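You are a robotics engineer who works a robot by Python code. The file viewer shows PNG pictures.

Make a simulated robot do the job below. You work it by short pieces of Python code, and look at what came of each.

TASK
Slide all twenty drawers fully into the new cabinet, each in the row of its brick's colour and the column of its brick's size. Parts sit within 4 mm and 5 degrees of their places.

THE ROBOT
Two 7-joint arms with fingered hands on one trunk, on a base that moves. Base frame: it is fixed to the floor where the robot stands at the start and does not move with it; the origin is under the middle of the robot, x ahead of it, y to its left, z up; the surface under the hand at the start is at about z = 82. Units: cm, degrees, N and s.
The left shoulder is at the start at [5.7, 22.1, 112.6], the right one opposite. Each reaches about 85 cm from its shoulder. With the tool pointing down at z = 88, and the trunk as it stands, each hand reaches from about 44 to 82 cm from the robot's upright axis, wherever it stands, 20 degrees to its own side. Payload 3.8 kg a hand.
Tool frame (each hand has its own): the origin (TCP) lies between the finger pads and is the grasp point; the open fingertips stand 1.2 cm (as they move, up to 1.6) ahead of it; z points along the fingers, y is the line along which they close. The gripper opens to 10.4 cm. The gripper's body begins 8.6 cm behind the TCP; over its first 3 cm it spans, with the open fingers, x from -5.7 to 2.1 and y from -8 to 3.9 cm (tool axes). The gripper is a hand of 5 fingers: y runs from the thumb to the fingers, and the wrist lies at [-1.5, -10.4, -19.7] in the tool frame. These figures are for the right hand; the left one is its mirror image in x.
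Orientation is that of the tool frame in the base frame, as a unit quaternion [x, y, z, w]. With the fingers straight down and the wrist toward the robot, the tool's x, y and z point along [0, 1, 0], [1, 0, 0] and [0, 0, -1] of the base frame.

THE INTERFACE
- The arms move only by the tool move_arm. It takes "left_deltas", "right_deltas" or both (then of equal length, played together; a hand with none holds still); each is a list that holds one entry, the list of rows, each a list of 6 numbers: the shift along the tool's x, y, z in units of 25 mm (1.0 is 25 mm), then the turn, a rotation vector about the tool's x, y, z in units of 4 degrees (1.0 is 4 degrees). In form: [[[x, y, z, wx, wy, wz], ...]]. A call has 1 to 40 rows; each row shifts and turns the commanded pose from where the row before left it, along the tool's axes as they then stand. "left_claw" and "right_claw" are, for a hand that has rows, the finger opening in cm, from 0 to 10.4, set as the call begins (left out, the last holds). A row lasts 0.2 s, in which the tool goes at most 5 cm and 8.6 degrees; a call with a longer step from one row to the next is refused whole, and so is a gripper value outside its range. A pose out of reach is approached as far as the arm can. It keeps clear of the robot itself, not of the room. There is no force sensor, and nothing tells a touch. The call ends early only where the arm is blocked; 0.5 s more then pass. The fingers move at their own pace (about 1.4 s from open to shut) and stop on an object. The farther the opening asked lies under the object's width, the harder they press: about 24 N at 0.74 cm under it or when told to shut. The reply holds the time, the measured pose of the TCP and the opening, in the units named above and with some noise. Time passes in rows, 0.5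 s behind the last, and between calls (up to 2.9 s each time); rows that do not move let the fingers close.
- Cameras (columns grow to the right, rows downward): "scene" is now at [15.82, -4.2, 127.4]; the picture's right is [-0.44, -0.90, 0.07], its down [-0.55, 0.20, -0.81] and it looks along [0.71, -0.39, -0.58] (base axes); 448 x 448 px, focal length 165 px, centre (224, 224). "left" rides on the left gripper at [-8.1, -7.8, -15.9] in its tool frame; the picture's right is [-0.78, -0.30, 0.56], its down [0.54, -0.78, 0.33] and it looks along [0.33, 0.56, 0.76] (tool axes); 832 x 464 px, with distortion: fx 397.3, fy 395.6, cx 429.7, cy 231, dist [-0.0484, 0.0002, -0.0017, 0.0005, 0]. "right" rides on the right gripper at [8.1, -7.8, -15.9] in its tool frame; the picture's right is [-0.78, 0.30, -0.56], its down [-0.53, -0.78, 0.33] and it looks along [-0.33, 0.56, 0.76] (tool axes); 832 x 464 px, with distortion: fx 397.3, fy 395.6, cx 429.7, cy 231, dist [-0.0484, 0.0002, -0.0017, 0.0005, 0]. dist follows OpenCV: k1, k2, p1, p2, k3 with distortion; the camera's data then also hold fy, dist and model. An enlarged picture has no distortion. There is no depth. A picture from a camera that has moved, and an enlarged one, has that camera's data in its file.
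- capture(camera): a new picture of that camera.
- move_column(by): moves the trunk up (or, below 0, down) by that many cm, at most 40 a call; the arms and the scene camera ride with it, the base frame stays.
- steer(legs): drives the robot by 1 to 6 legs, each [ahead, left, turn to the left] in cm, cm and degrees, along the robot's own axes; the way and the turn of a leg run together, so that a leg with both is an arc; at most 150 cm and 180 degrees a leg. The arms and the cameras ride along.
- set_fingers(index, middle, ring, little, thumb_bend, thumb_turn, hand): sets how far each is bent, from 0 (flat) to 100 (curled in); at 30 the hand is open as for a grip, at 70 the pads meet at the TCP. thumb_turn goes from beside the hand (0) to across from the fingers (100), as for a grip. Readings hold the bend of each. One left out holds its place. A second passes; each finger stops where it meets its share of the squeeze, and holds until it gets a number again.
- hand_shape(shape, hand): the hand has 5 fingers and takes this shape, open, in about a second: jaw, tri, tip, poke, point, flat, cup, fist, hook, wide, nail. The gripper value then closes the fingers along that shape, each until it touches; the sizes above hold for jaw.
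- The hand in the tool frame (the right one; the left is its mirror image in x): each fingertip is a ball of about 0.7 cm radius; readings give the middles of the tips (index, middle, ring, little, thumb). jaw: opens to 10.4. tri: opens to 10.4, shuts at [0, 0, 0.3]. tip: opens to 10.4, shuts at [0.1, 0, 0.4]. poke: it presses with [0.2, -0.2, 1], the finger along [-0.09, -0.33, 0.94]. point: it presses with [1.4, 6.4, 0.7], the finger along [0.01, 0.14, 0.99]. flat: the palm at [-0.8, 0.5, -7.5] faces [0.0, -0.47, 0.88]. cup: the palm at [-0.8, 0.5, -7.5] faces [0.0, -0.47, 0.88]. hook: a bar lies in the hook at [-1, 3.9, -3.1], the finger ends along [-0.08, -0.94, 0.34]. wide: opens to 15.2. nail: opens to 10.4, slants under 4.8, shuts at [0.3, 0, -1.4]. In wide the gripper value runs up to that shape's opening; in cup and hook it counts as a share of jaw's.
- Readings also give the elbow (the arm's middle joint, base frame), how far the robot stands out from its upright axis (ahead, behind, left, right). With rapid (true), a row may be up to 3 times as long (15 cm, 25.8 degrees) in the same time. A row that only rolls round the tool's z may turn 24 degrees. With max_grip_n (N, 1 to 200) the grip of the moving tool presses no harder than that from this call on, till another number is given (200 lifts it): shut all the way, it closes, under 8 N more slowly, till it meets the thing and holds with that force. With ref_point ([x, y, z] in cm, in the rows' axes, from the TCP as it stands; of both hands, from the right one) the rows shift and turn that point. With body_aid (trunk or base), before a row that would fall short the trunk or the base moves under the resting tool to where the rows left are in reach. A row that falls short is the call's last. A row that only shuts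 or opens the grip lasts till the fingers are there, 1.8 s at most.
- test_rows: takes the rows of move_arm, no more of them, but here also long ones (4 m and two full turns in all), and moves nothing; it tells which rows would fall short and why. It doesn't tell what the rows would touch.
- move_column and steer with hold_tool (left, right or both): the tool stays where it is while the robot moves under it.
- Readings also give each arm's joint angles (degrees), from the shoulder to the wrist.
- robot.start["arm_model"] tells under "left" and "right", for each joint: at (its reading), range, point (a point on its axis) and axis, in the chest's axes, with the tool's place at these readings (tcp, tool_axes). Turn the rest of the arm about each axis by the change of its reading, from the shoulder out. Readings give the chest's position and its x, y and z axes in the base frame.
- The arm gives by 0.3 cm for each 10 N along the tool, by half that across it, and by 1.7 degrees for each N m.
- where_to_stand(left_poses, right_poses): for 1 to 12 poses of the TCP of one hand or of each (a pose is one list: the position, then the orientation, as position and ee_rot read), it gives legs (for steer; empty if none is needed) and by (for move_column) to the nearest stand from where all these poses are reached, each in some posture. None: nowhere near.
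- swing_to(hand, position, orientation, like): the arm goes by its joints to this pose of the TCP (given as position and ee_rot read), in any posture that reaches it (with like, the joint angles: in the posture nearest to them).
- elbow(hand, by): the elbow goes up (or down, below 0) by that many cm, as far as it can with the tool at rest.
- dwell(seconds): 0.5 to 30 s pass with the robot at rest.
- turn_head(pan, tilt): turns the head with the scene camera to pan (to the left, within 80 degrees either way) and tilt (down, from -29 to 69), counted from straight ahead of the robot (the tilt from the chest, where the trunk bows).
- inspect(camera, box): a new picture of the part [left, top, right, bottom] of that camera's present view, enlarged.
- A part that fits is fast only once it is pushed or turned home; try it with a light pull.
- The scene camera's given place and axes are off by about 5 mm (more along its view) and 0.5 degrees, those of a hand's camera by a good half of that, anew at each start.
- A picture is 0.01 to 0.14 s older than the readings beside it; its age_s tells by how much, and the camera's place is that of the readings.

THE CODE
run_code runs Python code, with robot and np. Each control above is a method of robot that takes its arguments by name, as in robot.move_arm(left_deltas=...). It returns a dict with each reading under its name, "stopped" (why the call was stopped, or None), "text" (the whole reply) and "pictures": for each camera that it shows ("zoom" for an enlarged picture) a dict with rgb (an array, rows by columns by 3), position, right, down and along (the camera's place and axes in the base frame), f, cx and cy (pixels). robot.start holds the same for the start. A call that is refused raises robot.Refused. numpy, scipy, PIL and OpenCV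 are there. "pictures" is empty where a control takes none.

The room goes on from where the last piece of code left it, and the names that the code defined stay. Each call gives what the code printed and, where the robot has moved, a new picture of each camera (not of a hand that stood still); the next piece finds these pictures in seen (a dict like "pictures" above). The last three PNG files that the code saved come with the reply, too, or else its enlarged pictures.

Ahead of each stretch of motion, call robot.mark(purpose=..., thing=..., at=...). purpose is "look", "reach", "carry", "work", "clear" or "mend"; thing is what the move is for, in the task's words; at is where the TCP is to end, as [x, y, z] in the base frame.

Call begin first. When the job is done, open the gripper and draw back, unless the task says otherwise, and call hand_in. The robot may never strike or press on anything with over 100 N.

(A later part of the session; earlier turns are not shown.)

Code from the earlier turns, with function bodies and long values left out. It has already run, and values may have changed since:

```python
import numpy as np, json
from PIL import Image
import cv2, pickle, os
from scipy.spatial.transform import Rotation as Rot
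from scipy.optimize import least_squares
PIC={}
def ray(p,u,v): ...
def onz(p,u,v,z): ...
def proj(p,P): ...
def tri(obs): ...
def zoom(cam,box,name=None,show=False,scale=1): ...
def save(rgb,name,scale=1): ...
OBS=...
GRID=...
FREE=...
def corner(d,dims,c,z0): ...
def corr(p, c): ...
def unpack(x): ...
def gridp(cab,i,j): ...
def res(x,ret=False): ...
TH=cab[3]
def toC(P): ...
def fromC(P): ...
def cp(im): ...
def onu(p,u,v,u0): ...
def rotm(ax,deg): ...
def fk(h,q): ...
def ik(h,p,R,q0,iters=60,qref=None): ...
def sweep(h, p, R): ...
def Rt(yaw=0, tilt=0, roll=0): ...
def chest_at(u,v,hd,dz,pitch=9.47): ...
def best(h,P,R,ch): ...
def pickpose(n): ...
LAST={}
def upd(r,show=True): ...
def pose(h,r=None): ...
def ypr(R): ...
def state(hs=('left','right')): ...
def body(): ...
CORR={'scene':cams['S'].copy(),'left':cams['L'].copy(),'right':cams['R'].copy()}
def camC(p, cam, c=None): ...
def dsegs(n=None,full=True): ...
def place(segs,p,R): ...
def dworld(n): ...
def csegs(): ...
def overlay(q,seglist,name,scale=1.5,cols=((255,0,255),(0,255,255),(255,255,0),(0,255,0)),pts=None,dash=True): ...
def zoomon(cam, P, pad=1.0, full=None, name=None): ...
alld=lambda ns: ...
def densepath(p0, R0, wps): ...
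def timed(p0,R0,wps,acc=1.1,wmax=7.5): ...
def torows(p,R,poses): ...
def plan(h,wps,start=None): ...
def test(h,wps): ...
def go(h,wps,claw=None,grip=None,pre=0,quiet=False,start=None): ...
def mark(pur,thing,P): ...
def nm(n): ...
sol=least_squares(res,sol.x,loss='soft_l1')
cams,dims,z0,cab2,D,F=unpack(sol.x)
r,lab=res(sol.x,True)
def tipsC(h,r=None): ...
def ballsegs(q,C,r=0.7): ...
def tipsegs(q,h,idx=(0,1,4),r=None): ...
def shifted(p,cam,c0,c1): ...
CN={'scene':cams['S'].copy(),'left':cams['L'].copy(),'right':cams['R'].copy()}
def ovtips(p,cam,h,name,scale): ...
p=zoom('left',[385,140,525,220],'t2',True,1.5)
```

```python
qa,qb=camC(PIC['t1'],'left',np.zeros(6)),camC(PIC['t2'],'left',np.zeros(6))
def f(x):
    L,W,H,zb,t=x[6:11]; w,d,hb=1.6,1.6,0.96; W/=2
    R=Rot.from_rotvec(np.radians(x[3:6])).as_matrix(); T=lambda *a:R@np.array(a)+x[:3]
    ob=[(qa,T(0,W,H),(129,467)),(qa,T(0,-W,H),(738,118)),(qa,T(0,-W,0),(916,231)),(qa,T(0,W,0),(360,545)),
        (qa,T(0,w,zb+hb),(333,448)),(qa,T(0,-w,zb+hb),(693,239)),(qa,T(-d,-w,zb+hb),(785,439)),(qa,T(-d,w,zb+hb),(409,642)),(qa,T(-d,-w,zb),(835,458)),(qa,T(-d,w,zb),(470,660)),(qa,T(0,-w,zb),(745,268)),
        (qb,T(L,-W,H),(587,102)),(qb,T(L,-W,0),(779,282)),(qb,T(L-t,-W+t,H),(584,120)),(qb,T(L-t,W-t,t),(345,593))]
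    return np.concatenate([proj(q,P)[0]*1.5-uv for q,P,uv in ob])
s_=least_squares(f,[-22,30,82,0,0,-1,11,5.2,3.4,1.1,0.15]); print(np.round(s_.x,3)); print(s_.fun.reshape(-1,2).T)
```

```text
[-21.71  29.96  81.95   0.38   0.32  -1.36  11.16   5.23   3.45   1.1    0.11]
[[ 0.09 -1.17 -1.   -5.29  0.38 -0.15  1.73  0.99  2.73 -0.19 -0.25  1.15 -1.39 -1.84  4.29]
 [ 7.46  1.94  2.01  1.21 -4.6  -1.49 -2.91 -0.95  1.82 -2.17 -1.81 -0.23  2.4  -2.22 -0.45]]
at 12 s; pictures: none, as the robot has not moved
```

```python
from scipy import ndimage as ndi
DIM=dict(L=11.06,W=5.2,H=3.42,t=0.14,zb=1.1,bd=1.59)
def dedges(c,n,dim=None,brick=True):
    # c: camera position in the drawer's frame -> list of (A,B,bright direction or None,kind)
    d=dim or DIM; L,W,H,t=d['L'],d['W']/2,d['H'],d['t']; E=[]; A=np.array
    walls=[((0,W),(0,-W),(-1,0)),((0,-W),(L,-W),(0,-1)),((L,-W),(L,W),(1,0)),((L,W),(0,W),(0,1))]
    fac=[(c[:2]-A(a))@A(nn)>0 for a,b,nn in walls]
    for k,(a,b,nn) in enumerate(walls):
        N=A([*nn,0.]); a=A([*a,0.]); b=A([*b,0.]); e=(b-a)/np.linalg.norm(b-a); a2=a+0.3*e;b2=b-0.3*e; z=A([0,0,1.])
        E.append((a2+H*z,b2+H*z,-N,'rim'))
        if fac[k]: E.append((a2,b2,None,'bot'))
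        else:
            E.append((a2+H*z-t*N,b2+H*z-t*N,N,'rimin'))
            E.append((a2+t*z-t*N,b2+t*z-t*N,-N,'floor'))
        if fac[k]!=fac[(k+1)%4]: E.append((b+0.3*z,b+(H-0.3)*z,None,'vert'))
    if brick:
        w=int(n[1])*0.4-0.005; z0=d['zb']; z1=z0+0.96; bd=d['bd']; s=1 if c[1]>0 else -1
        if c[0]<-bd:
            E+=[(A([-bd,w-.1,z0]),A([-bd,-w+.1,z0]),None,'brick'),(A([-bd,w-.1,z1]),A([-bd,-w+.1,z1]),None,'brick')]
            if abs(c[1])>w: E+=[(A([-bd+.1,s*w,z0]),A([-.1,s*w,z0]),None,'brick'),(A([-bd+.1,s*w,z1]),A([-.1,s*w,z1]),None,'brick'),(A([-bd,-s*w,z0+.1]),A([-bd,-s*w,z1-.1]),None,'brick'),(A([0,s*w,z0+.1]),A([0,s*w,z1-.1]),None,'brick')]
    return E
def samples(E,step=0.5):
    out=[]
    for i,(a,b,N,kind) in enumerate(E):
        n=max(1,int(round(np.linalg.norm(b-a)/step)))
        for k in range(n): out.append((i,k/n,(k+1)/n))
    return out
def ends(E,S):
    a=np.array([E[i][0] for i,_,_ in S]);b=np.array([E[i][1] for i,_,_ in S]);t0=np.array([s[1] for s in S])[:,None];t1=np.array([s[2] for s in S])[:,None]
    return a+(b-a)*t0,a+(b-a)*t1
def profiles(q,Pa,Pb,Nb,rng,sig):
    ua,ub=proj(q,Pa),proj(q,Pb); mid=(ua+ub)/2; e=ub-ua; ln=np.linalg.norm(e,axis=1); e=e/np.maximum(ln,1e-6)[:,None]; nr=np.stack([-e[:,1],e[:,0]],1)
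    pol=np.sign(((proj(q,(Pa+Pb)/2+0.05*Nb)-proj(q,(Pa+Pb)/2))*nr).sum(1))*(np.abs(Nb).sum(1)>0)
    off=np.arange(-rng-4,rng+4.01,0.5); tt=np.linspace(0,1,9)
    xy=ua[:,None,None,:]+(ub-ua)[:,None,None,:]*tt[None,None,:,None]+nr[:,None,None,:]*off[None,:,None,None]
    if 'f32' not in q: q['f32']=q['rgb'].astype(np.float32)
    X=(xy[...,0]-0.5).reshape(len(ua),-1).astype(np.float32);Y=(xy[...,1]-0.5).reshape(len(ua),-1).astype(np.float32)
    pr=cv2.remap(q['f32'],X,Y,cv2.INTER_LINEAR,borderMode=cv2.BORDER_REPLICATE).reshape(len(ua),len(off),9,3).mean(2)
    g=ndi.gaussian_filter1d(pr,sig*2,axis=1,order=1)*2
    gs=np.where(pol[:,None]!=0,g.mean(2)*pol[:,None],np.sqrt((g**2).mean(2)))
    H,W=q['rgb'].shape[:2]; ok=(np.minimum(ua,ub).min(1)>4)&(np.maximum(ua,ub)[:,0]<W-4)&(np.maximum(ua,ub)[:,1]<H-4)&(ln>2)
    if q.get('mask') is not None:
        for uu in (ua,ub): ok&=~q['mask'][np.clip(uu[:,1].astype(int),0,H-1),np.clip(uu[:,0].astype(int),0,W-1)]
    return mid,nr,off,gs,ok
def measure(q,Pa,Pb,Nb,rng,sig=1.0,thr=1.2):
    mid,nr,off,gs,ok=profiles(q,Pa,Pb,Nb,rng,sig)
    pk=np.zeros_like(gs,bool); pk[:,1:-1]=(gs[:,1:-1]>=gs[:,:-2])&(gs[:,1:-1]>gs[:,2:])
    sc=np.where(pk&(np.abs(off)<=rng)&(gs>thr),np.sqrt(np.maximum(gs,0))*np.exp(-0.5*(off/(0.6*rng))**2),0)
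    k=sc.argmax(1); i=np.arange(len(k)); ok&=sc[i,k]>0; k=np.clip(k,1,len(off)-2)
    den=gs[i,k-1]-2*gs[i,k]+gs[i,k+1]; d=off[k]+0.5*np.where(den<0,0.5*(gs[i,k-1]-gs[i,k+1])/np.minimum(den,-1e-6),0)
    return mid+nr*d[:,None],nr,ok,gs[i,k]
def handmask(q,h,r=None):
    # what the hand hides of its own camera's picture
    r=r or LAST; p,R=pose(h,r); s=-1 if h=='left' else 1; T=np.array(r[h+'_fingertips']); H,W=q['rgb'].shape[:2]; m=np.zeros((H,W),np.uint8)
    def cap(a,b,ra,rb):
        for t in np.linspace(0,1,10):
            C=p+R@(np.array(a)*(1-t)+np.array(b)*t); z=(C-q['position'])@q['along']; uv=proj(q,C)[0]
            if z>2 and np.abs(uv).max()<2e4: cv2.circle(m,(int(uv[0]),int(uv[1])),int((ra*(1-t)+rb*t)*q['f']/z),1,-1)
    for i in (0,1):
        x,y,z=T[i]; dip=[x,y+0.55+0.1*(2.6-y),-1.4]; pip=[x*1.1,2.2+0.38*y,-3.4]; mcp=[x*1.3,2.2,-7.5]
        cap(T[i],dip,1.0,1.25);cap(dip,pip,1.25,1.35);cap(pip,mcp,1.35,1.7)
    x,y,z=T[4]; ip=[x,y-1.4,-1.1]; mc=[x+0.5*s,-4.0+0.3*y,-4.0]
    cap(T[4],ip,1.05,1.3);cap(ip,mc,1.3,1.7);cap(mc,[0.5*s,-3,-8.5],1.7,2.2);cap([0,2,-7.5],[0,-4,-12],2.2,3.2);cap([-2.6*s,1,-3.6],[-2.6*s,0,-6],1.4,1.6)
    return m>0
def fitpose(qs,edgefn,p0,R0,prior=(1,1,1,2,2,2),pivot=(0,0,0),coarse=0.5,extra=None,step=0.5,ranges=(0.22,0.13,0.08,0.06)):
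    # returns pose of the model; prior: sigma of shift (cm) and turn (deg) about the pivot, in cabinet axes
    p0=np.array(p0,float);pv=np.array(pivot,float);x=np.zeros(6+(len(extra) if extra else 0)); keys=list(extra) if extra else []
    def T(x):
        R=Rot.from_rotvec(np.radians(x[3:6])).as_matrix()@R0; return p0+R0@pv+x[:3]-R@pv,R
    def dimx(x): return {**DIM,**{k:DIM[k]+x[6+i] for i,k in enumerate(keys)}}
    def setup(q,x):
        p,R=T(x); c=R.T@(q['position']-p); E=edgefn(c,dimx(x)); S=samples(E,step); a,b=ends(E,S)
        Nb=np.array([E[i][2] if E[i][2] is not None else np.zeros(3) for i,_,_ in S])
        return c,E,S,a,b,a@R.T+p,b@R.T+p,Nb@R.T
    if coarse:
        q=qs[0]; c,E,S,a,b,Pa,Pb,Nb=setup(q,x); dist=((Pa-q['position'])@q['along']); ppc=q['f']/np.median(dist); rg=coarse*ppc
        mid,nr,off,gs,ok=profiles(q,Pa,Pb,Nb,rg*1.5,max(1.2,0.04*ppc)); gs=np.sqrt(np.maximum(gs,0))[ok]; w=(np.median(dist)/dist)[ok]
        g=np.arange(-rg,rg+.1,max(1,0.03*ppc)); dd=np.stack(np.meshgrid(g,g),-1).reshape(-1,2)
        k=np.clip(np.round(((dd@nr[ok].T)*w-off[0])/0.5).astype(int),0,len(off)-1); sc=gs[np.arange(ok.sum())[None,:],k].mean(1)
        d=dd[sc.argmax()]/ppc; x[:3]=d[0]*q['right']+d[1]*q['down']
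    for rg in ranges:
        M=[]
        for q in qs:
            c,E,S,a,b,Pa,Pb,Nb=setup(q,x); ppc=q['f']/np.median((Pa-q['position'])@q['along'])
            uv,nr,ok,g=measure(q,Pa,Pb,Nb,max(2.5,rg*ppc),max(0.9,0.018*ppc)); M.append((q,c,S,(a+b)/2,uv,nr,ok,max(0.6,0.018*ppc),E))
        def rs(x,split=False):
            p,R=T(x); out=[]
            for q,c,S,mid,uv,nr,ok,sg,E in M:
                if keys: a,b=ends(edgefn(c,dimx(x)),S); mid=(a+b)/2
                out.append((((proj(q,mid@R.T+p)-uv)*nr).sum(1)/sg)[ok])
            if split: return out
            r=np.concatenate(out); r=np.sign(r)*np.sqrt(np.log1p(r*r))
            return np.concatenate([r*0.6,x[:6]/np.array(prior),x[6:]/np.array([extra[k] for k in keys]) if keys else []])
        s=least_squares(rs,x,x_scale=0.1,diff_step=None); x=s.x
    rr=rs(x,True); r=np.concatenate(rr); sd=np.sqrt(np.diag(np.linalg.inv(s.jac.T@s.jac)))
    kinds=np.concatenate([np.array([m[8][i][3] for i,_,_ in m[2]])[m[6]] for m in M])
    info=dict(x=x,n=len(r),inl=float((np.abs(r)<1.5).mean()),sd=sd,pts=[m[4][m[6]][np.abs(a)<1.5] for m,a in zip(M,rr)],dim=dimx(x),kinds={k:(int((kinds==k).sum()),round(float(np.median(np.abs(r[kinds==k]))),2)) for k in set(kinds)})
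    return (*T(x),info)
CORR['left']=np.zeros(6);CORR['right']=np.zeros(6)
def handpic(p,h):
    q=camC(p,h); q['mask']=handmask(q,h); return q
qs=[handpic(PIC[k],'left') for k in ('L2a','t1','t2')]
p_,R_,inf=fitpose(qs,lambda c,d:dedges(c,'Y4',d),*dworld('Y4'),prior=(1,1,1,.5,.5,2),extra=dict(L=.3,W=.2,H=.2,t=.05,zb=.2))
print(p_,Rot.from_matrix(R_).as_rotvec(degrees=True),{k:v for k,v in inf.items() if k!='pts'})
def showfit(q,segs,name,pts=None,scale=1.5):
    q=dict(q)
    if q.get('mask') is not None:
        im=q['rgb'].copy(); cs,_=cv2.findContours(q['mask'].astype(np.uint8),cv2.RETR_LIST,cv2.CHAIN_APPROX_NONE); cv2.drawContours(im,cs,-1,(255,128,0),1); q['rgb']=im
    overlay(q,segs,name,scale,pts=pts)
def esegs(E): return np.array([(e[0],e[1]) for e in E])
for i in (0,1): showfit(qs[i],[place(esegs(dedges(R_.T@(qs[i]['position']-p_),'Y4',inf['dim'])),p_,R_)],f'f{i}',inf['pts'][i])
```

```text
[-21.71  29.94  81.96] [-0.06 -0.38 -1.43] {'x': array([ 0.29, -0.15,  0.21, -0.07, -0.38, -0.12,  0.05,  0.06, -0.03,  0.01,  0.  ]), 'n': 249, 'inl': 0.9879518072289156, 'sd': array([0.06, 0.05, 0.17, 0.12, 0.21, 0.07, 0.09, 0.04, 0.03, 0.01, 0.03]), 'dim': {'L': np.float64(11.11312644505844), 'W': np.float64(5.257733558450348), 'H': np.float64(3.3922189443303945), 't': np.float64(0.1492354211516352), 'zb': np.float64(1.103287632639013), 'bd': 1.59}, 'kinds': {np.str_('rimin'): (26, 0.1), np.str_('bot'): (41, 0.17), np.str_('floor'): (36, 0.12), np.str_('rim'): (78, 0.17), np.str_('brick'): (44, 0.42), np.str_('vert'): (24, 0.2)}}
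at 12 s; pictures: f0.png, f1.png
```

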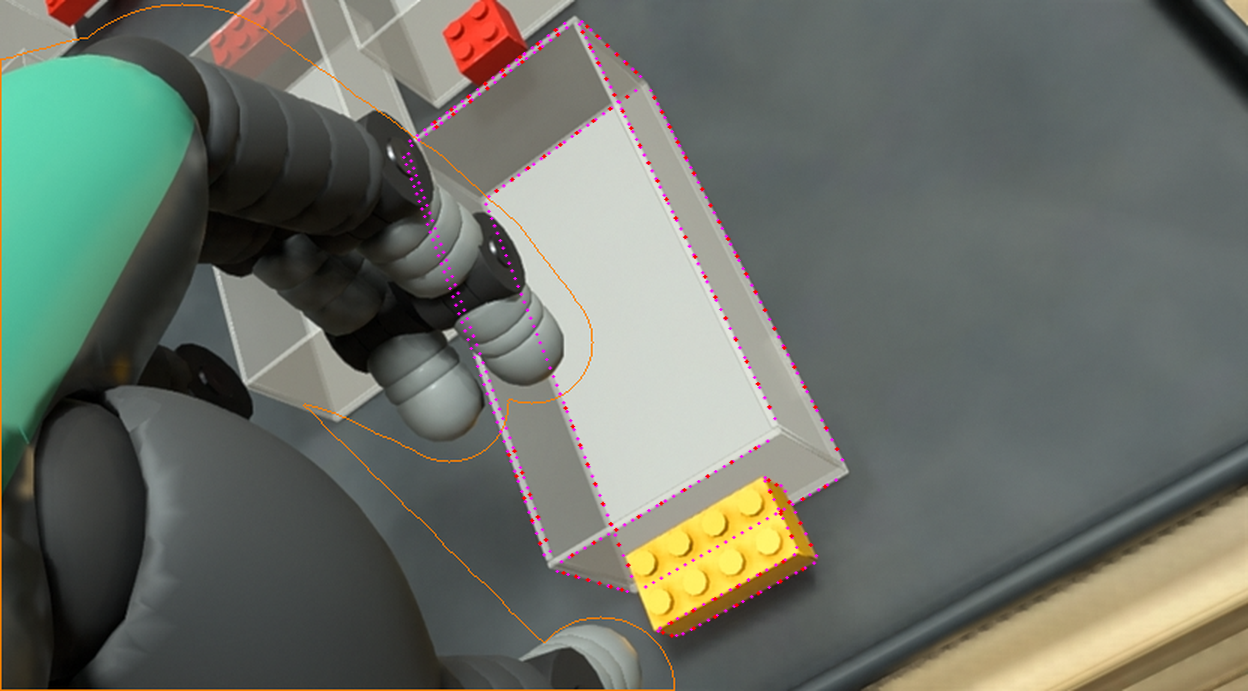

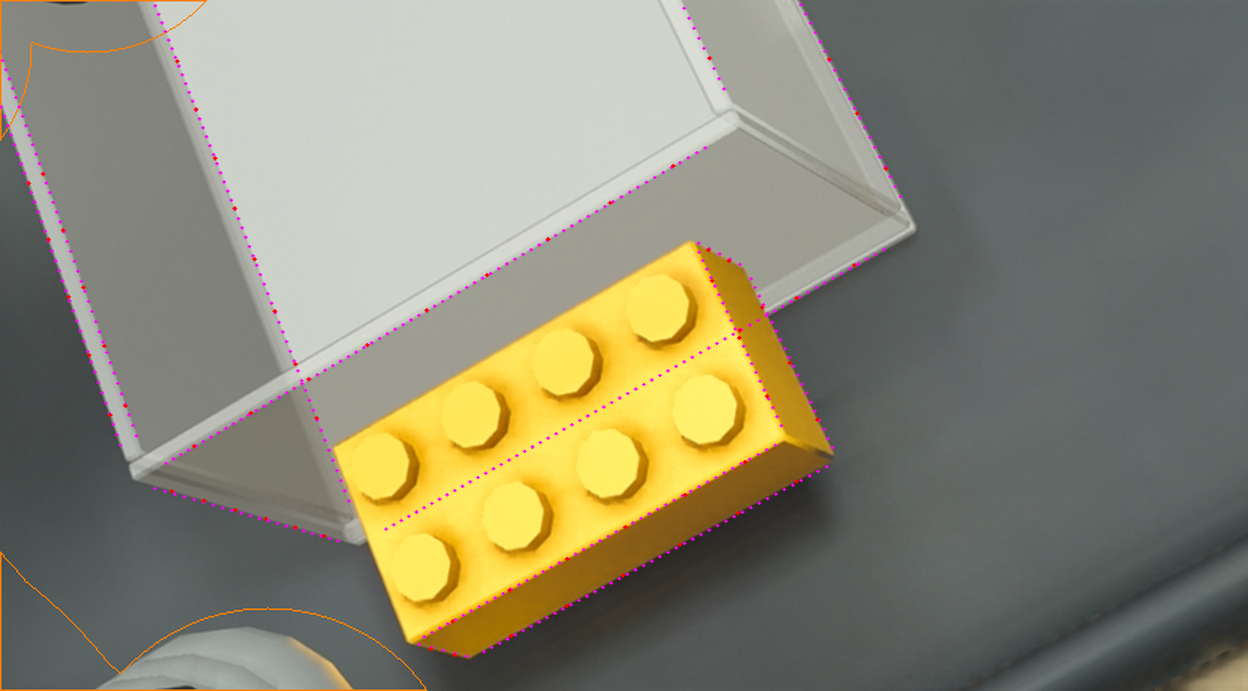

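```python
DIM.update(L=11.0,W=5.2,H=3.37,t=0.15,zb=1.09); DL,DW,DH=11.0,5.2,3.37
CORR['left']=np.array([0.1,0.03,0,0,0,0.])
def rv(R): return Rot.from_matrix(R).as_rotvec(degrees=True)
def finddrawer(h,n,p0,R0,prior=(1,1,1,.5,.5,3),coarse=0.7,show='fd',full=None,ranges=(0.22,0.13,0.08,0.06)):
    p=zoomon(h,place(dsegs(n),p0,R0),1.15,full); q=handpic(p,h)
    pp,RR,inf=fitpose([q],lambda c,d:dedges(c,n,d),p0,R0,prior=prior,coarse=coarse,pivot=(3,0,1.7),ranges=ranges)
    print('drawer',n,pp,'rot',rv(RR),'n',inf['n'],'inl',round(inf['inl'],2),'sd',inf['sd'])
    if show: showfit(q,[place(esegs(dedges(RR.T@(q['position']-pp),n)),pp,RR)],show,inf['pts'][0],1.25)
    return pp,RR,inf
def yawof(R): return np.degrees(np.arctan2(R[1,0],R[0,0]))
GP=np.array([-0.62,0,1.92])
def grasppose(pp,RR): a=yawof(RR); return pp+RR@GP,Rt(a)
pp,RR,inf=finddrawer('left','Y4',*dworld('Y4'),show=None)
P,R=grasppose(pp,RR); print(P)
mark('reach',nm('Y4'),P)
go('left',[(P+[0,0,3.5],R,1.6,2),(P,R,1.2)])
pp2,RR2,inf=finddrawer('left','Y4',pp,RR,show='fd')
p,R=pose('left'); print('drawer in tool',R.T@(pp2-p),rv(R.T@RR2@Rt()))
p=zoom('scene',[105,245,175,305],'hL',True,2.2)
```

```text
drawer Y4 [-21.69  29.83  82.06] rot [ 0.07  0.32 -1.37] n 127 inl 0.94 sd [0.02 0.01 0.04 0.16 0.14 0.09]
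[-22.3   29.85  83.99]
left 6 rows at [-22.15  29.84  84.02] ypr [-1.13 -0.13 -0.19] err [ 0.15 -0.01  0.03] [-0.19  0.13  0.24] w 3.84 q [38.9, 76.2, -78.0, 117.1, 18.0, -42.0, 73.0]
drawer Y4 [-21.8   29.9   82.05] rot [ 0.   -0.33 -1.42] n 94 inl 0.89 sd [0.03 0.02 0.05 0.16 0.18 0.12]
drawer in tool [0.07 0.35 1.97] [-0.46  0.19  0.29]
at 13 s; pictures: scene, left, fd.png, hL.png
```

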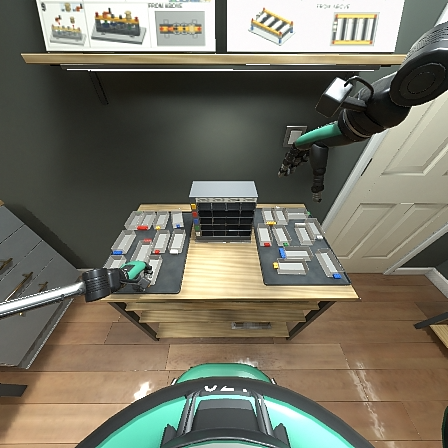

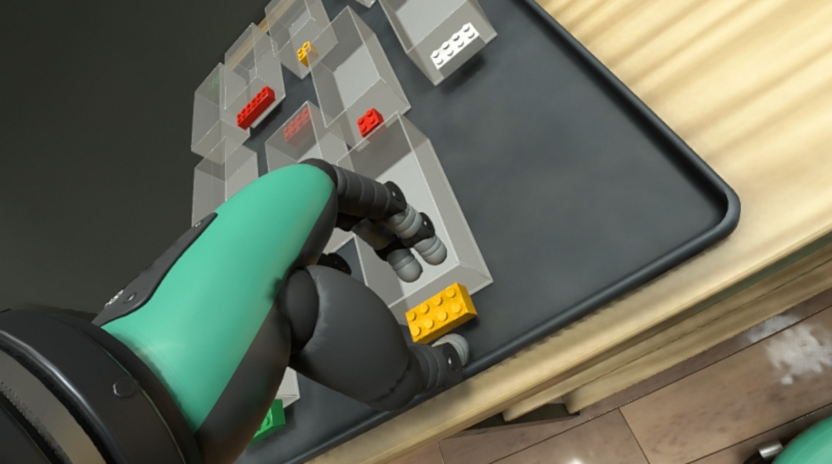

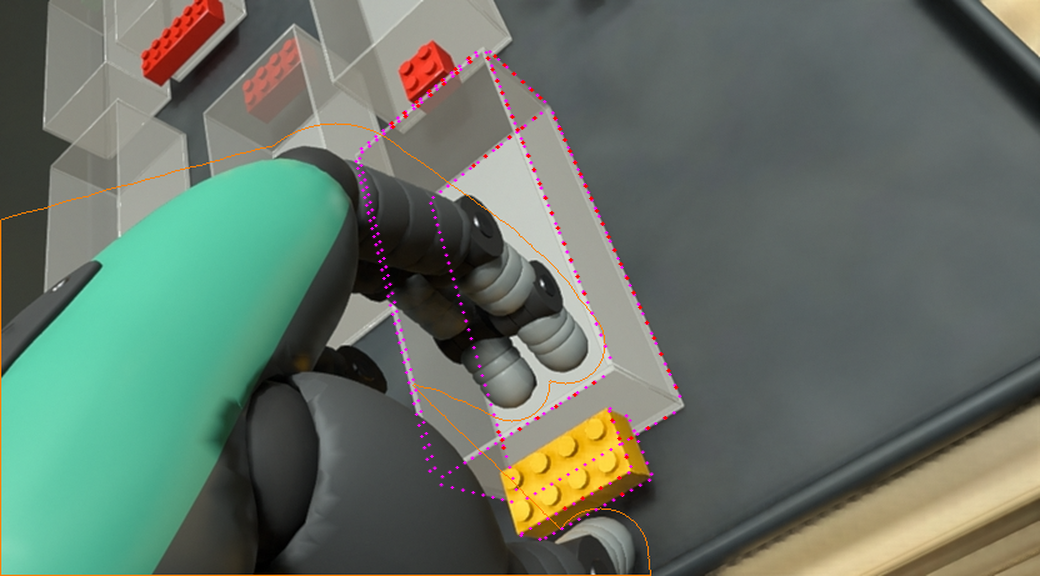

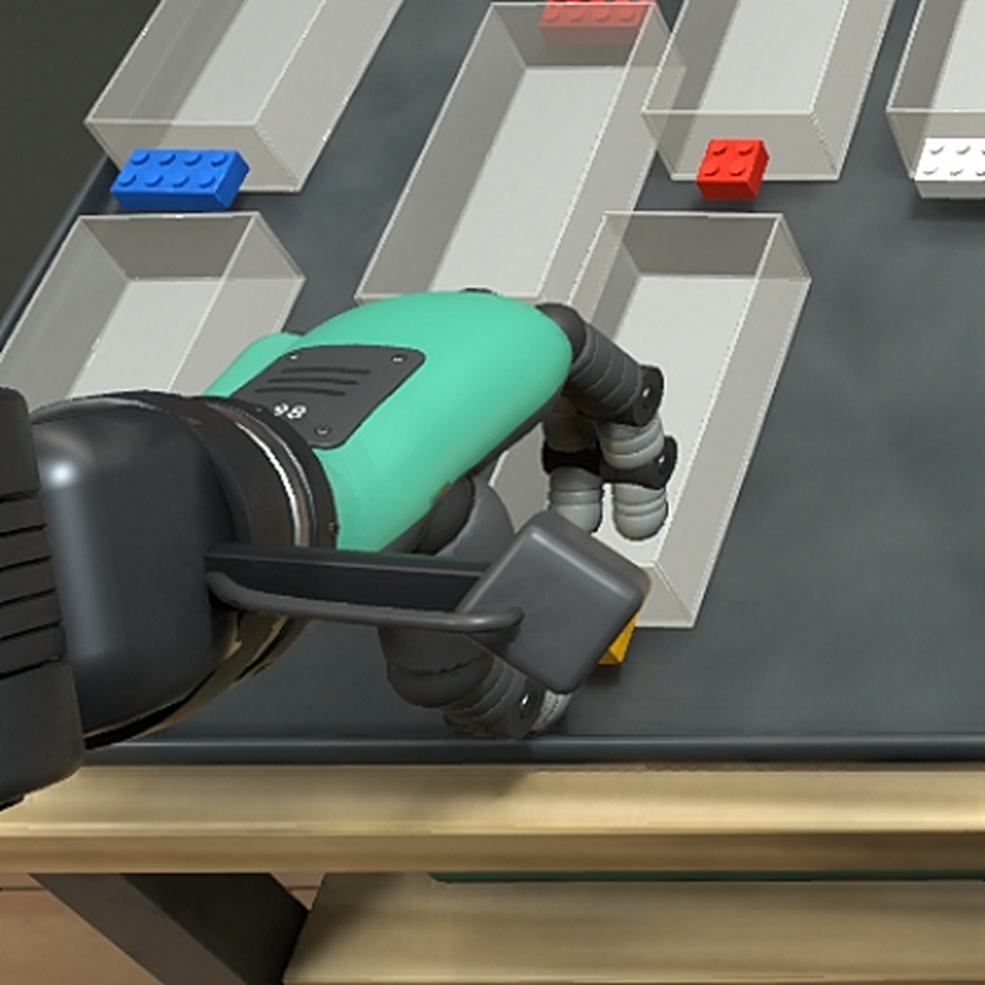

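```python
CMD={}
def look(cam):
    r=robot.capture(camera=cam)
    for k,v in r.items():
        if k not in('pictures','stopped','text'): LAST[k]=v
    return r['pictures'][cam],r
_,r=look('left'); print([k for k in r]); state(('left',))
CMD['left']=pose('left')
def go(h,wps,claw=None,grip=None,pre=0,post=0,quiet=False):
    st=CMD.get(h) or pose(h)
    rows=[[0.]*6]*pre+(plan(h,wps,st) if wps else [])+[[0.]*6]*post
    for k in range(0,len(rows),40):
        kw={h+'_deltas':[rows[k:k+40]]}
        if claw is not None and k==0: kw[h+'_claw']=claw
        if grip is not None: kw['max_grip_n']=grip
        upd(robot.move_arm(**kw))
        if LAST.get('stopped'): break
    tg=(np.array(wps[-1][0],float),wps[-1][1]) if wps else st
    p,R=pose(h); e=p-tg[0]; ea=rv(R@tg[1].T); good=np.linalg.norm(e)<0.7 and not LAST.get('stopped')
    CMD[h]=tg if good else None
    if not quiet or not good: print(f'{h} {len(rows)} rows at',p,'ypr',ypr(R),'err',e,ea,'w',LAST[h+'_width'],'q',LAST[h+'_joint angles'])
    if not good: print(LAST['text'][-600:])
    return good
def test(h,wps):
    rows=plan(h,wps,CMD.get(h) or pose(h)); t=robot.test_rows(**{h+'_deltas':[rows[:40]]})['text']; ok=t.startswith('every row is in reach')
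    if not ok: print(len(rows),'rows:',t)
    return ok
t0=LAST['time_s']
go('left',[],claw=0,grip=12,pre=1); print(LAST['time_s']-t0,LAST['left_fingertips'],LAST['left_bend'])
full,_=look('left'); print(LAST['time_s'],LAST['left_fingertips'],LAST['left_width'])
pp3,RR3,inf=finddrawer('left','Y4',pp2,RR2,prior=(1,1,1,2,2,3),show='fd',full=full)
p,R=pose('left'); print('drawer in tool',R.T@(pp3-p),rv(R.T@RR3@Rt()))
p=zoom('left',[340,215,520,365],'t1',True,1.4)
```

```text
['stopped', 'text', 'taken', 'pictures']
left [-22.15  29.84  84.02] yaw/tilt/roll [-1.13 -0.13 -0.19] w 3.84 q [38.9, 76.2, -78.0, 117.1, 18.0, -42.0, 73.0] elbow [-53.37  50.66 120.88]
left 1 rows at [-22.15  29.84  84.11] ypr [-0.88 -0.06 -0.09] err [0.   0.   0.09] [ 0.09 -0.07  0.25] w 1.48 q [38.8, 76.2, -78.0, 117.1, 17.8, -42.0, 73.2]
1.9000000000000004 [[-0.93, 1.28, 0.32], [0.79, 1.47, 0.41], [2.49, -0.7, -6.14], [3.57, -0.81, -6.74], [-0.09, -1.45, 0.32]] [65.0, 65.0, 99.0, 100.0, 64.0, 100.0]
15.4 [[-0.93, 1.28, 0.32], [0.79, 1.47, 0.41], [2.49, -0.7, -6.14], [3.57, -0.81, -6.74], [-0.09, -1.45, 0.32]] 1.48
drawer Y4 [-21.41  29.69  82.06] rot [-0.11  0.03 -1.64] n 88 inl 0.9 sd [0.04 0.02 0.07 0.18 0.34 0.15]
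drawer in tool [-0.14  0.75  2.05] [-0.03 -0.01  0.77]
at 15 s; pictures: scene, left, fd.png, t1.png
```

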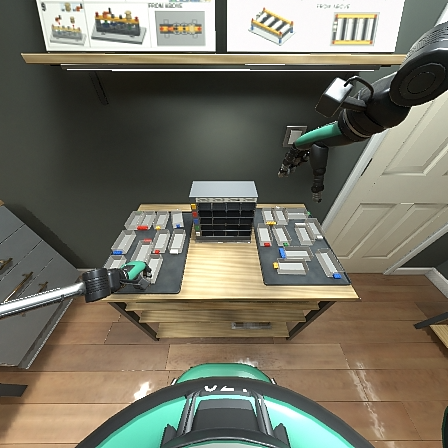

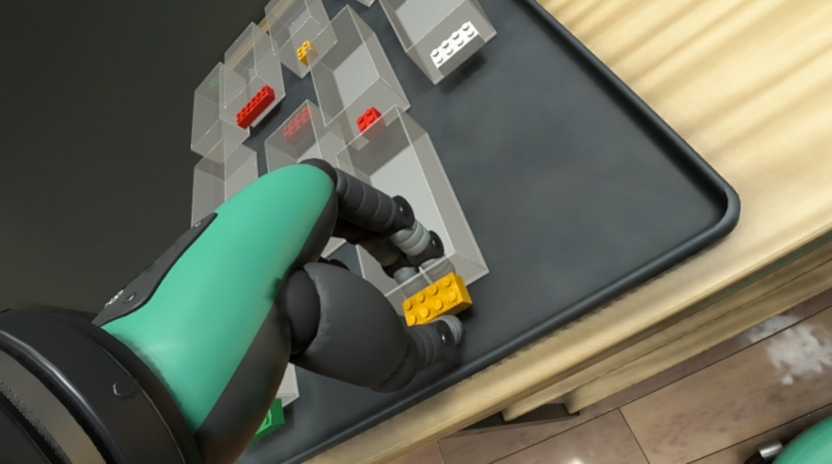

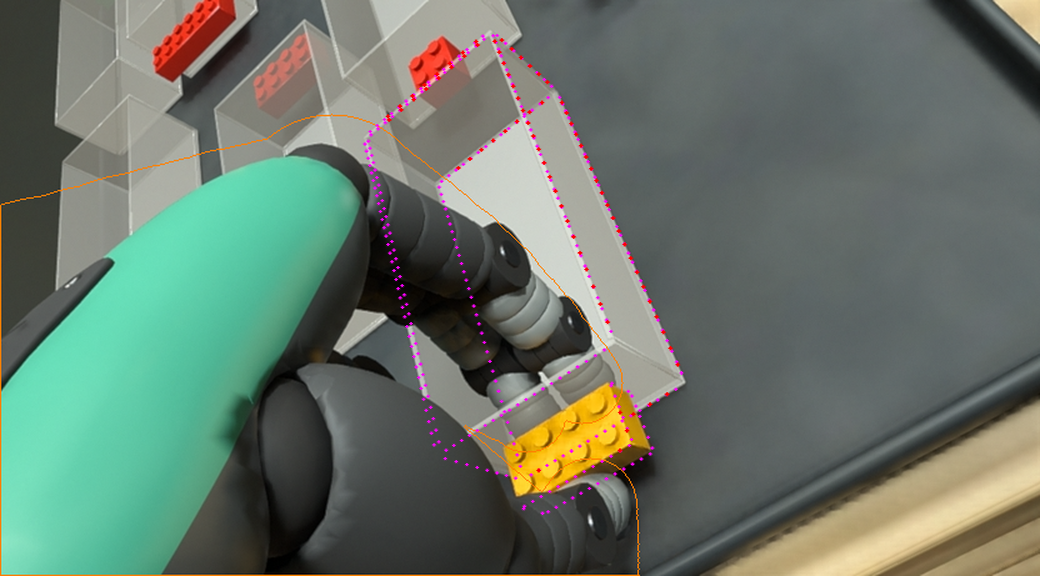

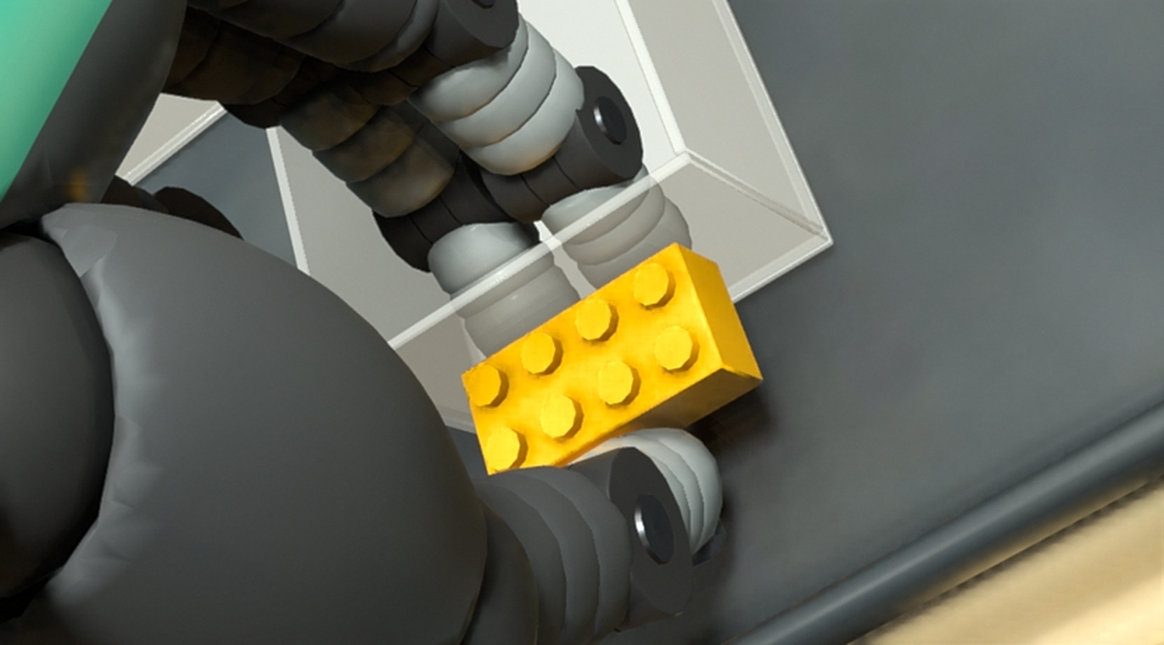

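```python
def camtool(p,h):
    pt,Rt_=pose(h); q=camC(p,h,np.zeros(6)); Rc=np.stack([q['right'],q['down'],q['along']],1)
    return Rt_.T@(q['position']-pt),Rt_.T@Rc
print(camtool(seen['left'],'left')[0],camtool(full,'left')[0]); print(np.round(camtool(full,'left')[1],4))
ROW={'W':0,'G':1,'B':2,'R':3,'Y':4}; CI={'2':0,'3':1,'4':2,'6':3}
CABP=np.array([-0.2,0.0,84.65]); PX,PZ=5.76,3.91
def slotc(n): return np.array([0,(1.5-CI[n[1]])*PX,(ROW[n[0]]+0.5)*PZ])
def prepose(n,gap=1.6):
    c=CABP+slotc(n); return c+[-gap-DL-0.75,0,-DH/2+2.0],Rt(0.7)
P0,R0=CMD['left']; P,R=prepose('Y4'); print(P)
w=[(P0+[0,0,6],R0,2.0,3),(P+[-3,4,0],R,3.5,4),(P,R,2.0)]
if test('left',w):
    mark('carry',nm('Y4'),P+[7,0,0]); go('left',w); print(LAST['left_fingertips'])
```

```text
[ -8.1   -7.9  -15.66] [ -8.1   -7.9  -15.66]
[[-0.78  0.54  0.33]
 [-0.3  -0.77  0.56]
 [ 0.56  0.33  0.76]]
[-13.55  -2.88 102.56]
left 16 rows at [-13.56  -3.05 102.42] ypr [ 0.61  0.35 -0.1 ] err [-0.01 -0.17 -0.14] [-0.1  -0.35 -0.09] w 1.47 q [64.7, 18.2, -72.6, 101.9, 29.9, -92.8, 72.9]
[[-0.93, 1.28, 0.32], [0.72, 1.26, 0.37], [2.56, -0.52, -6.5], [3.69, -0.57, -6.96], [-0.09, -1.45, 0.32]]
at 19 s; pictures: scene, left
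```

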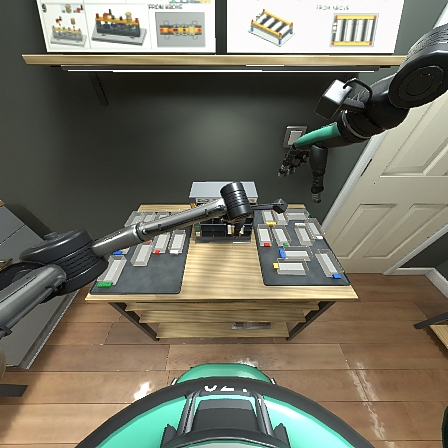

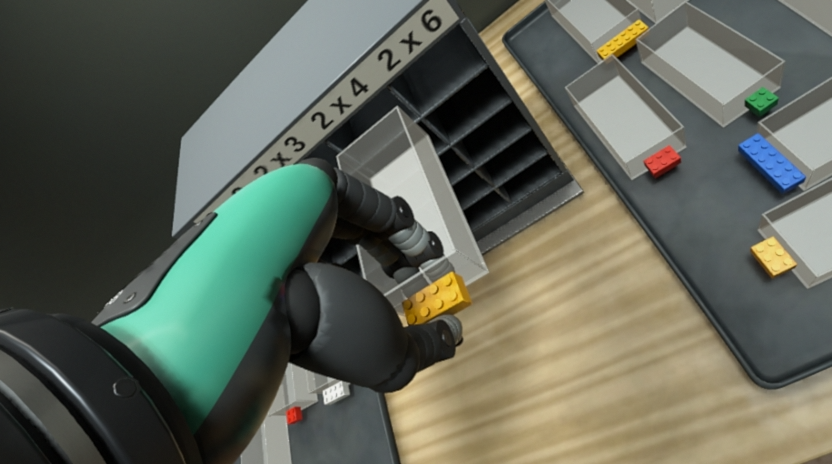

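```python
full,_=look('left')
p,R=pose('left'); INH=(np.array([-0.14,0.75,2.05]),Rt().T@rotm([0,0,1],-0.77))
dp,dR,inf=finddrawer('left','Y4',p+R@INH[0],R@INH[1],prior=(1,1,1,2,2,3),show='fd',full=full,coarse=0.3)
print('drawer in tool',R.T@(dp-p),rv(R.T@dR@Rt()))
pz=zoom('left',[300,0,600,260],'C3a',True,1.5)
pz=zoom('left',[380,60,540,190],'C3b',True,1.5)
```

```text
drawer Y4 [-12.92  -2.81 100.15] rot [ 0.55 -1.87 -0.48] n 77 inl 0.94 sd [0.04 0.03 0.08 0.19 0.43 0.17]
drawer in tool [0.23 0.62 2.27] [-1.53  0.64  1.1 ]
at 19 s; pictures: fd.png, C3a.png, C3b.png
```

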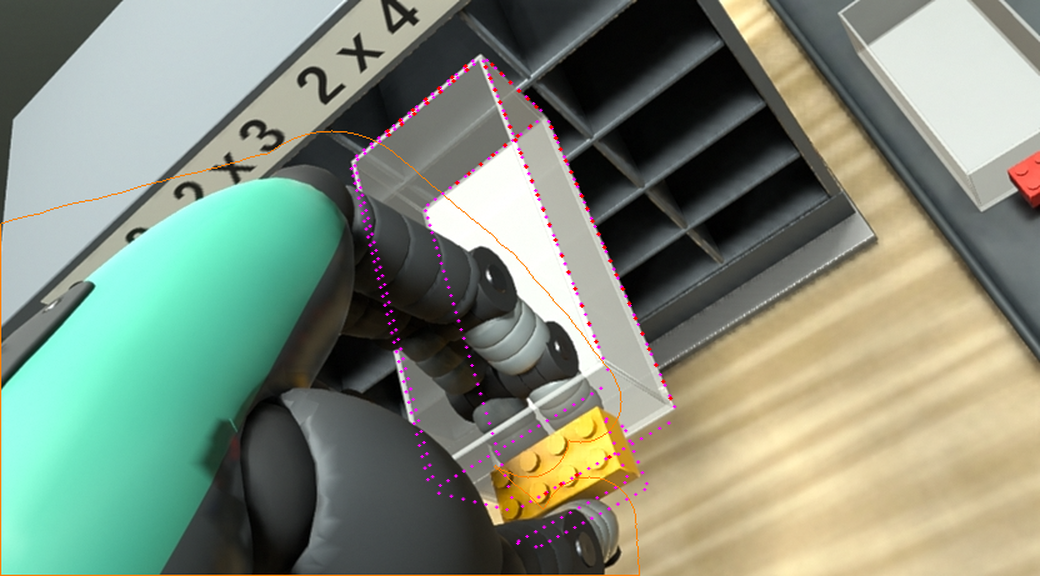

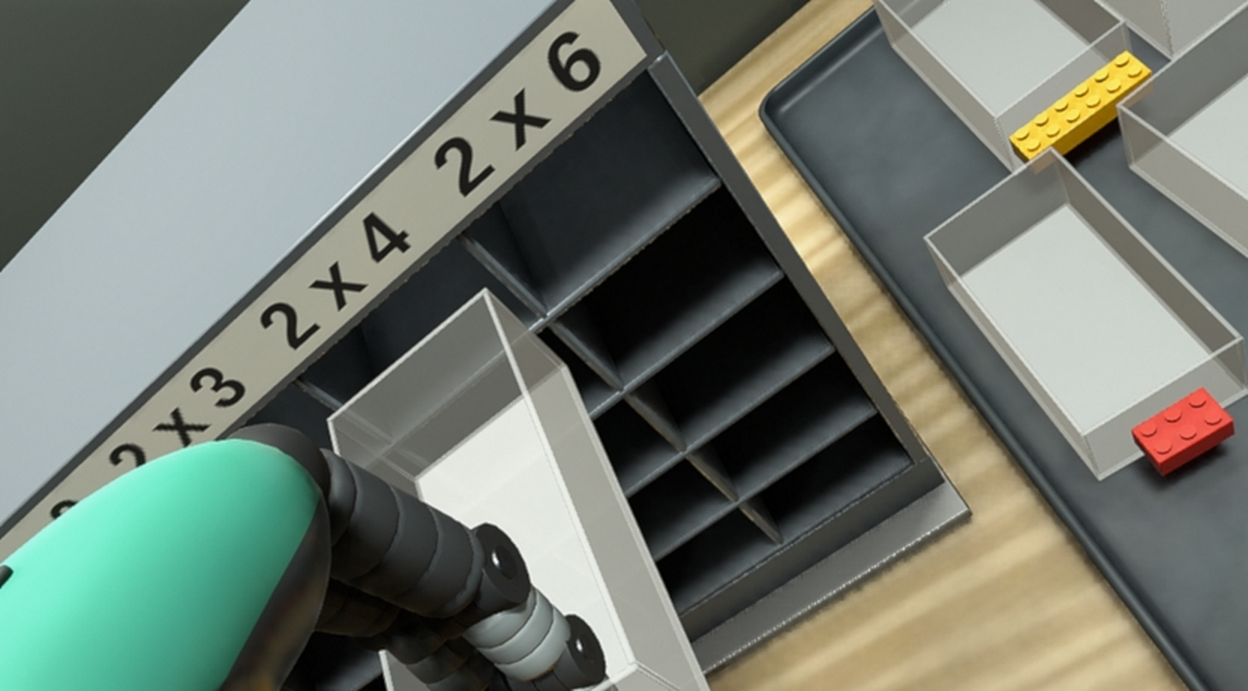

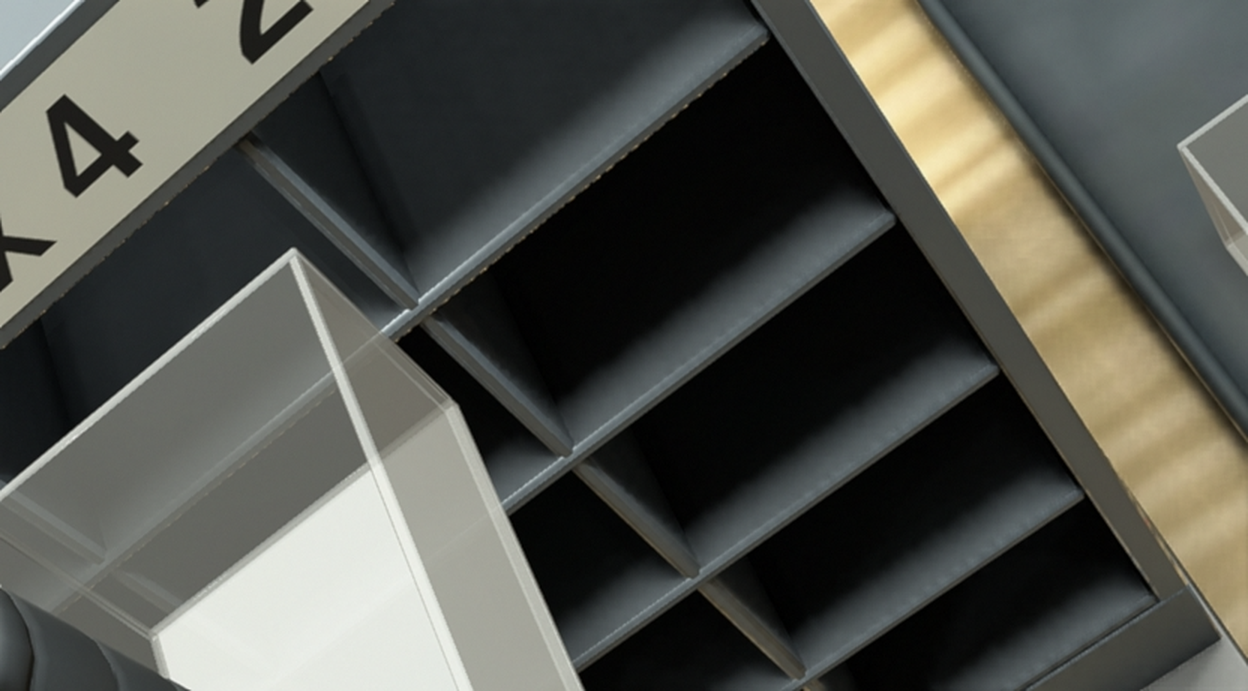

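```python
c0=np.array([-0.4,-0.03,0.09,0.04,0.13,-0.05])
q=camC(PIC['S0e'],'scene',c0)
def onplane(q,u,v,ax,val):
    d=ray(q,u,v); return q['position']+d*(val-q['position'][ax])/d[ax]
for k,uv in dict(labTL=(180,297),labBL=(177,368),labTR=(999,321),labBR=(979,389),hdrL=(180,377),hdrR=(972,396),botL=(161,901),botR=(811,897),botLL=(82,902),baseL=(82,948),baseR=(813,940),Ytl=(101,393),Ybr=(158,476),Wtl=(94,828),Wbr=(142,887),sh4=(465,503),sh1=(420,811)).items():
    print(k,onplane(q,uv[0]/2.5,uv[1]/2.5,0,-0.18)-[0,0,84.5])
fr,_=look('right')
p=zoom('right',[185,0,480,270],'R3a',True,1.5)
p=zoom('scene',[192,205,262,247],'S3a',True,2.4)
```

```text
labTL [-0.18 11.5  21.86]
labBL [-0.18 11.5  19.76]
labTR [ -0.18 -11.48  21.88]
labBR [ -0.18 -11.54  19.75]
hdrL [-0.18 11.41 19.49]
hdrR [ -0.18 -11.4   19.52]
botL [-0.18 11.27 -0.03]
botR [ -0.18 -11.41  -0.1 ]
botLL [-0.18 13.89 -0.05]
baseL [-0.18 13.87 -2.18]
baseR [ -0.18 -12.    -2.19]
Ytl [-0.18 13.55 18.94]
Ybr [-0.18 11.9  16.36]
Wtl [-0.18 13.54  3.2 ]
Wbr [-0.18 11.92  0.61]
sh4 [-0.18  2.96 15.64]
sh1 [-0.18  2.92  3.89]
at 19 s; pictures: R3a.png, S3a.png
```

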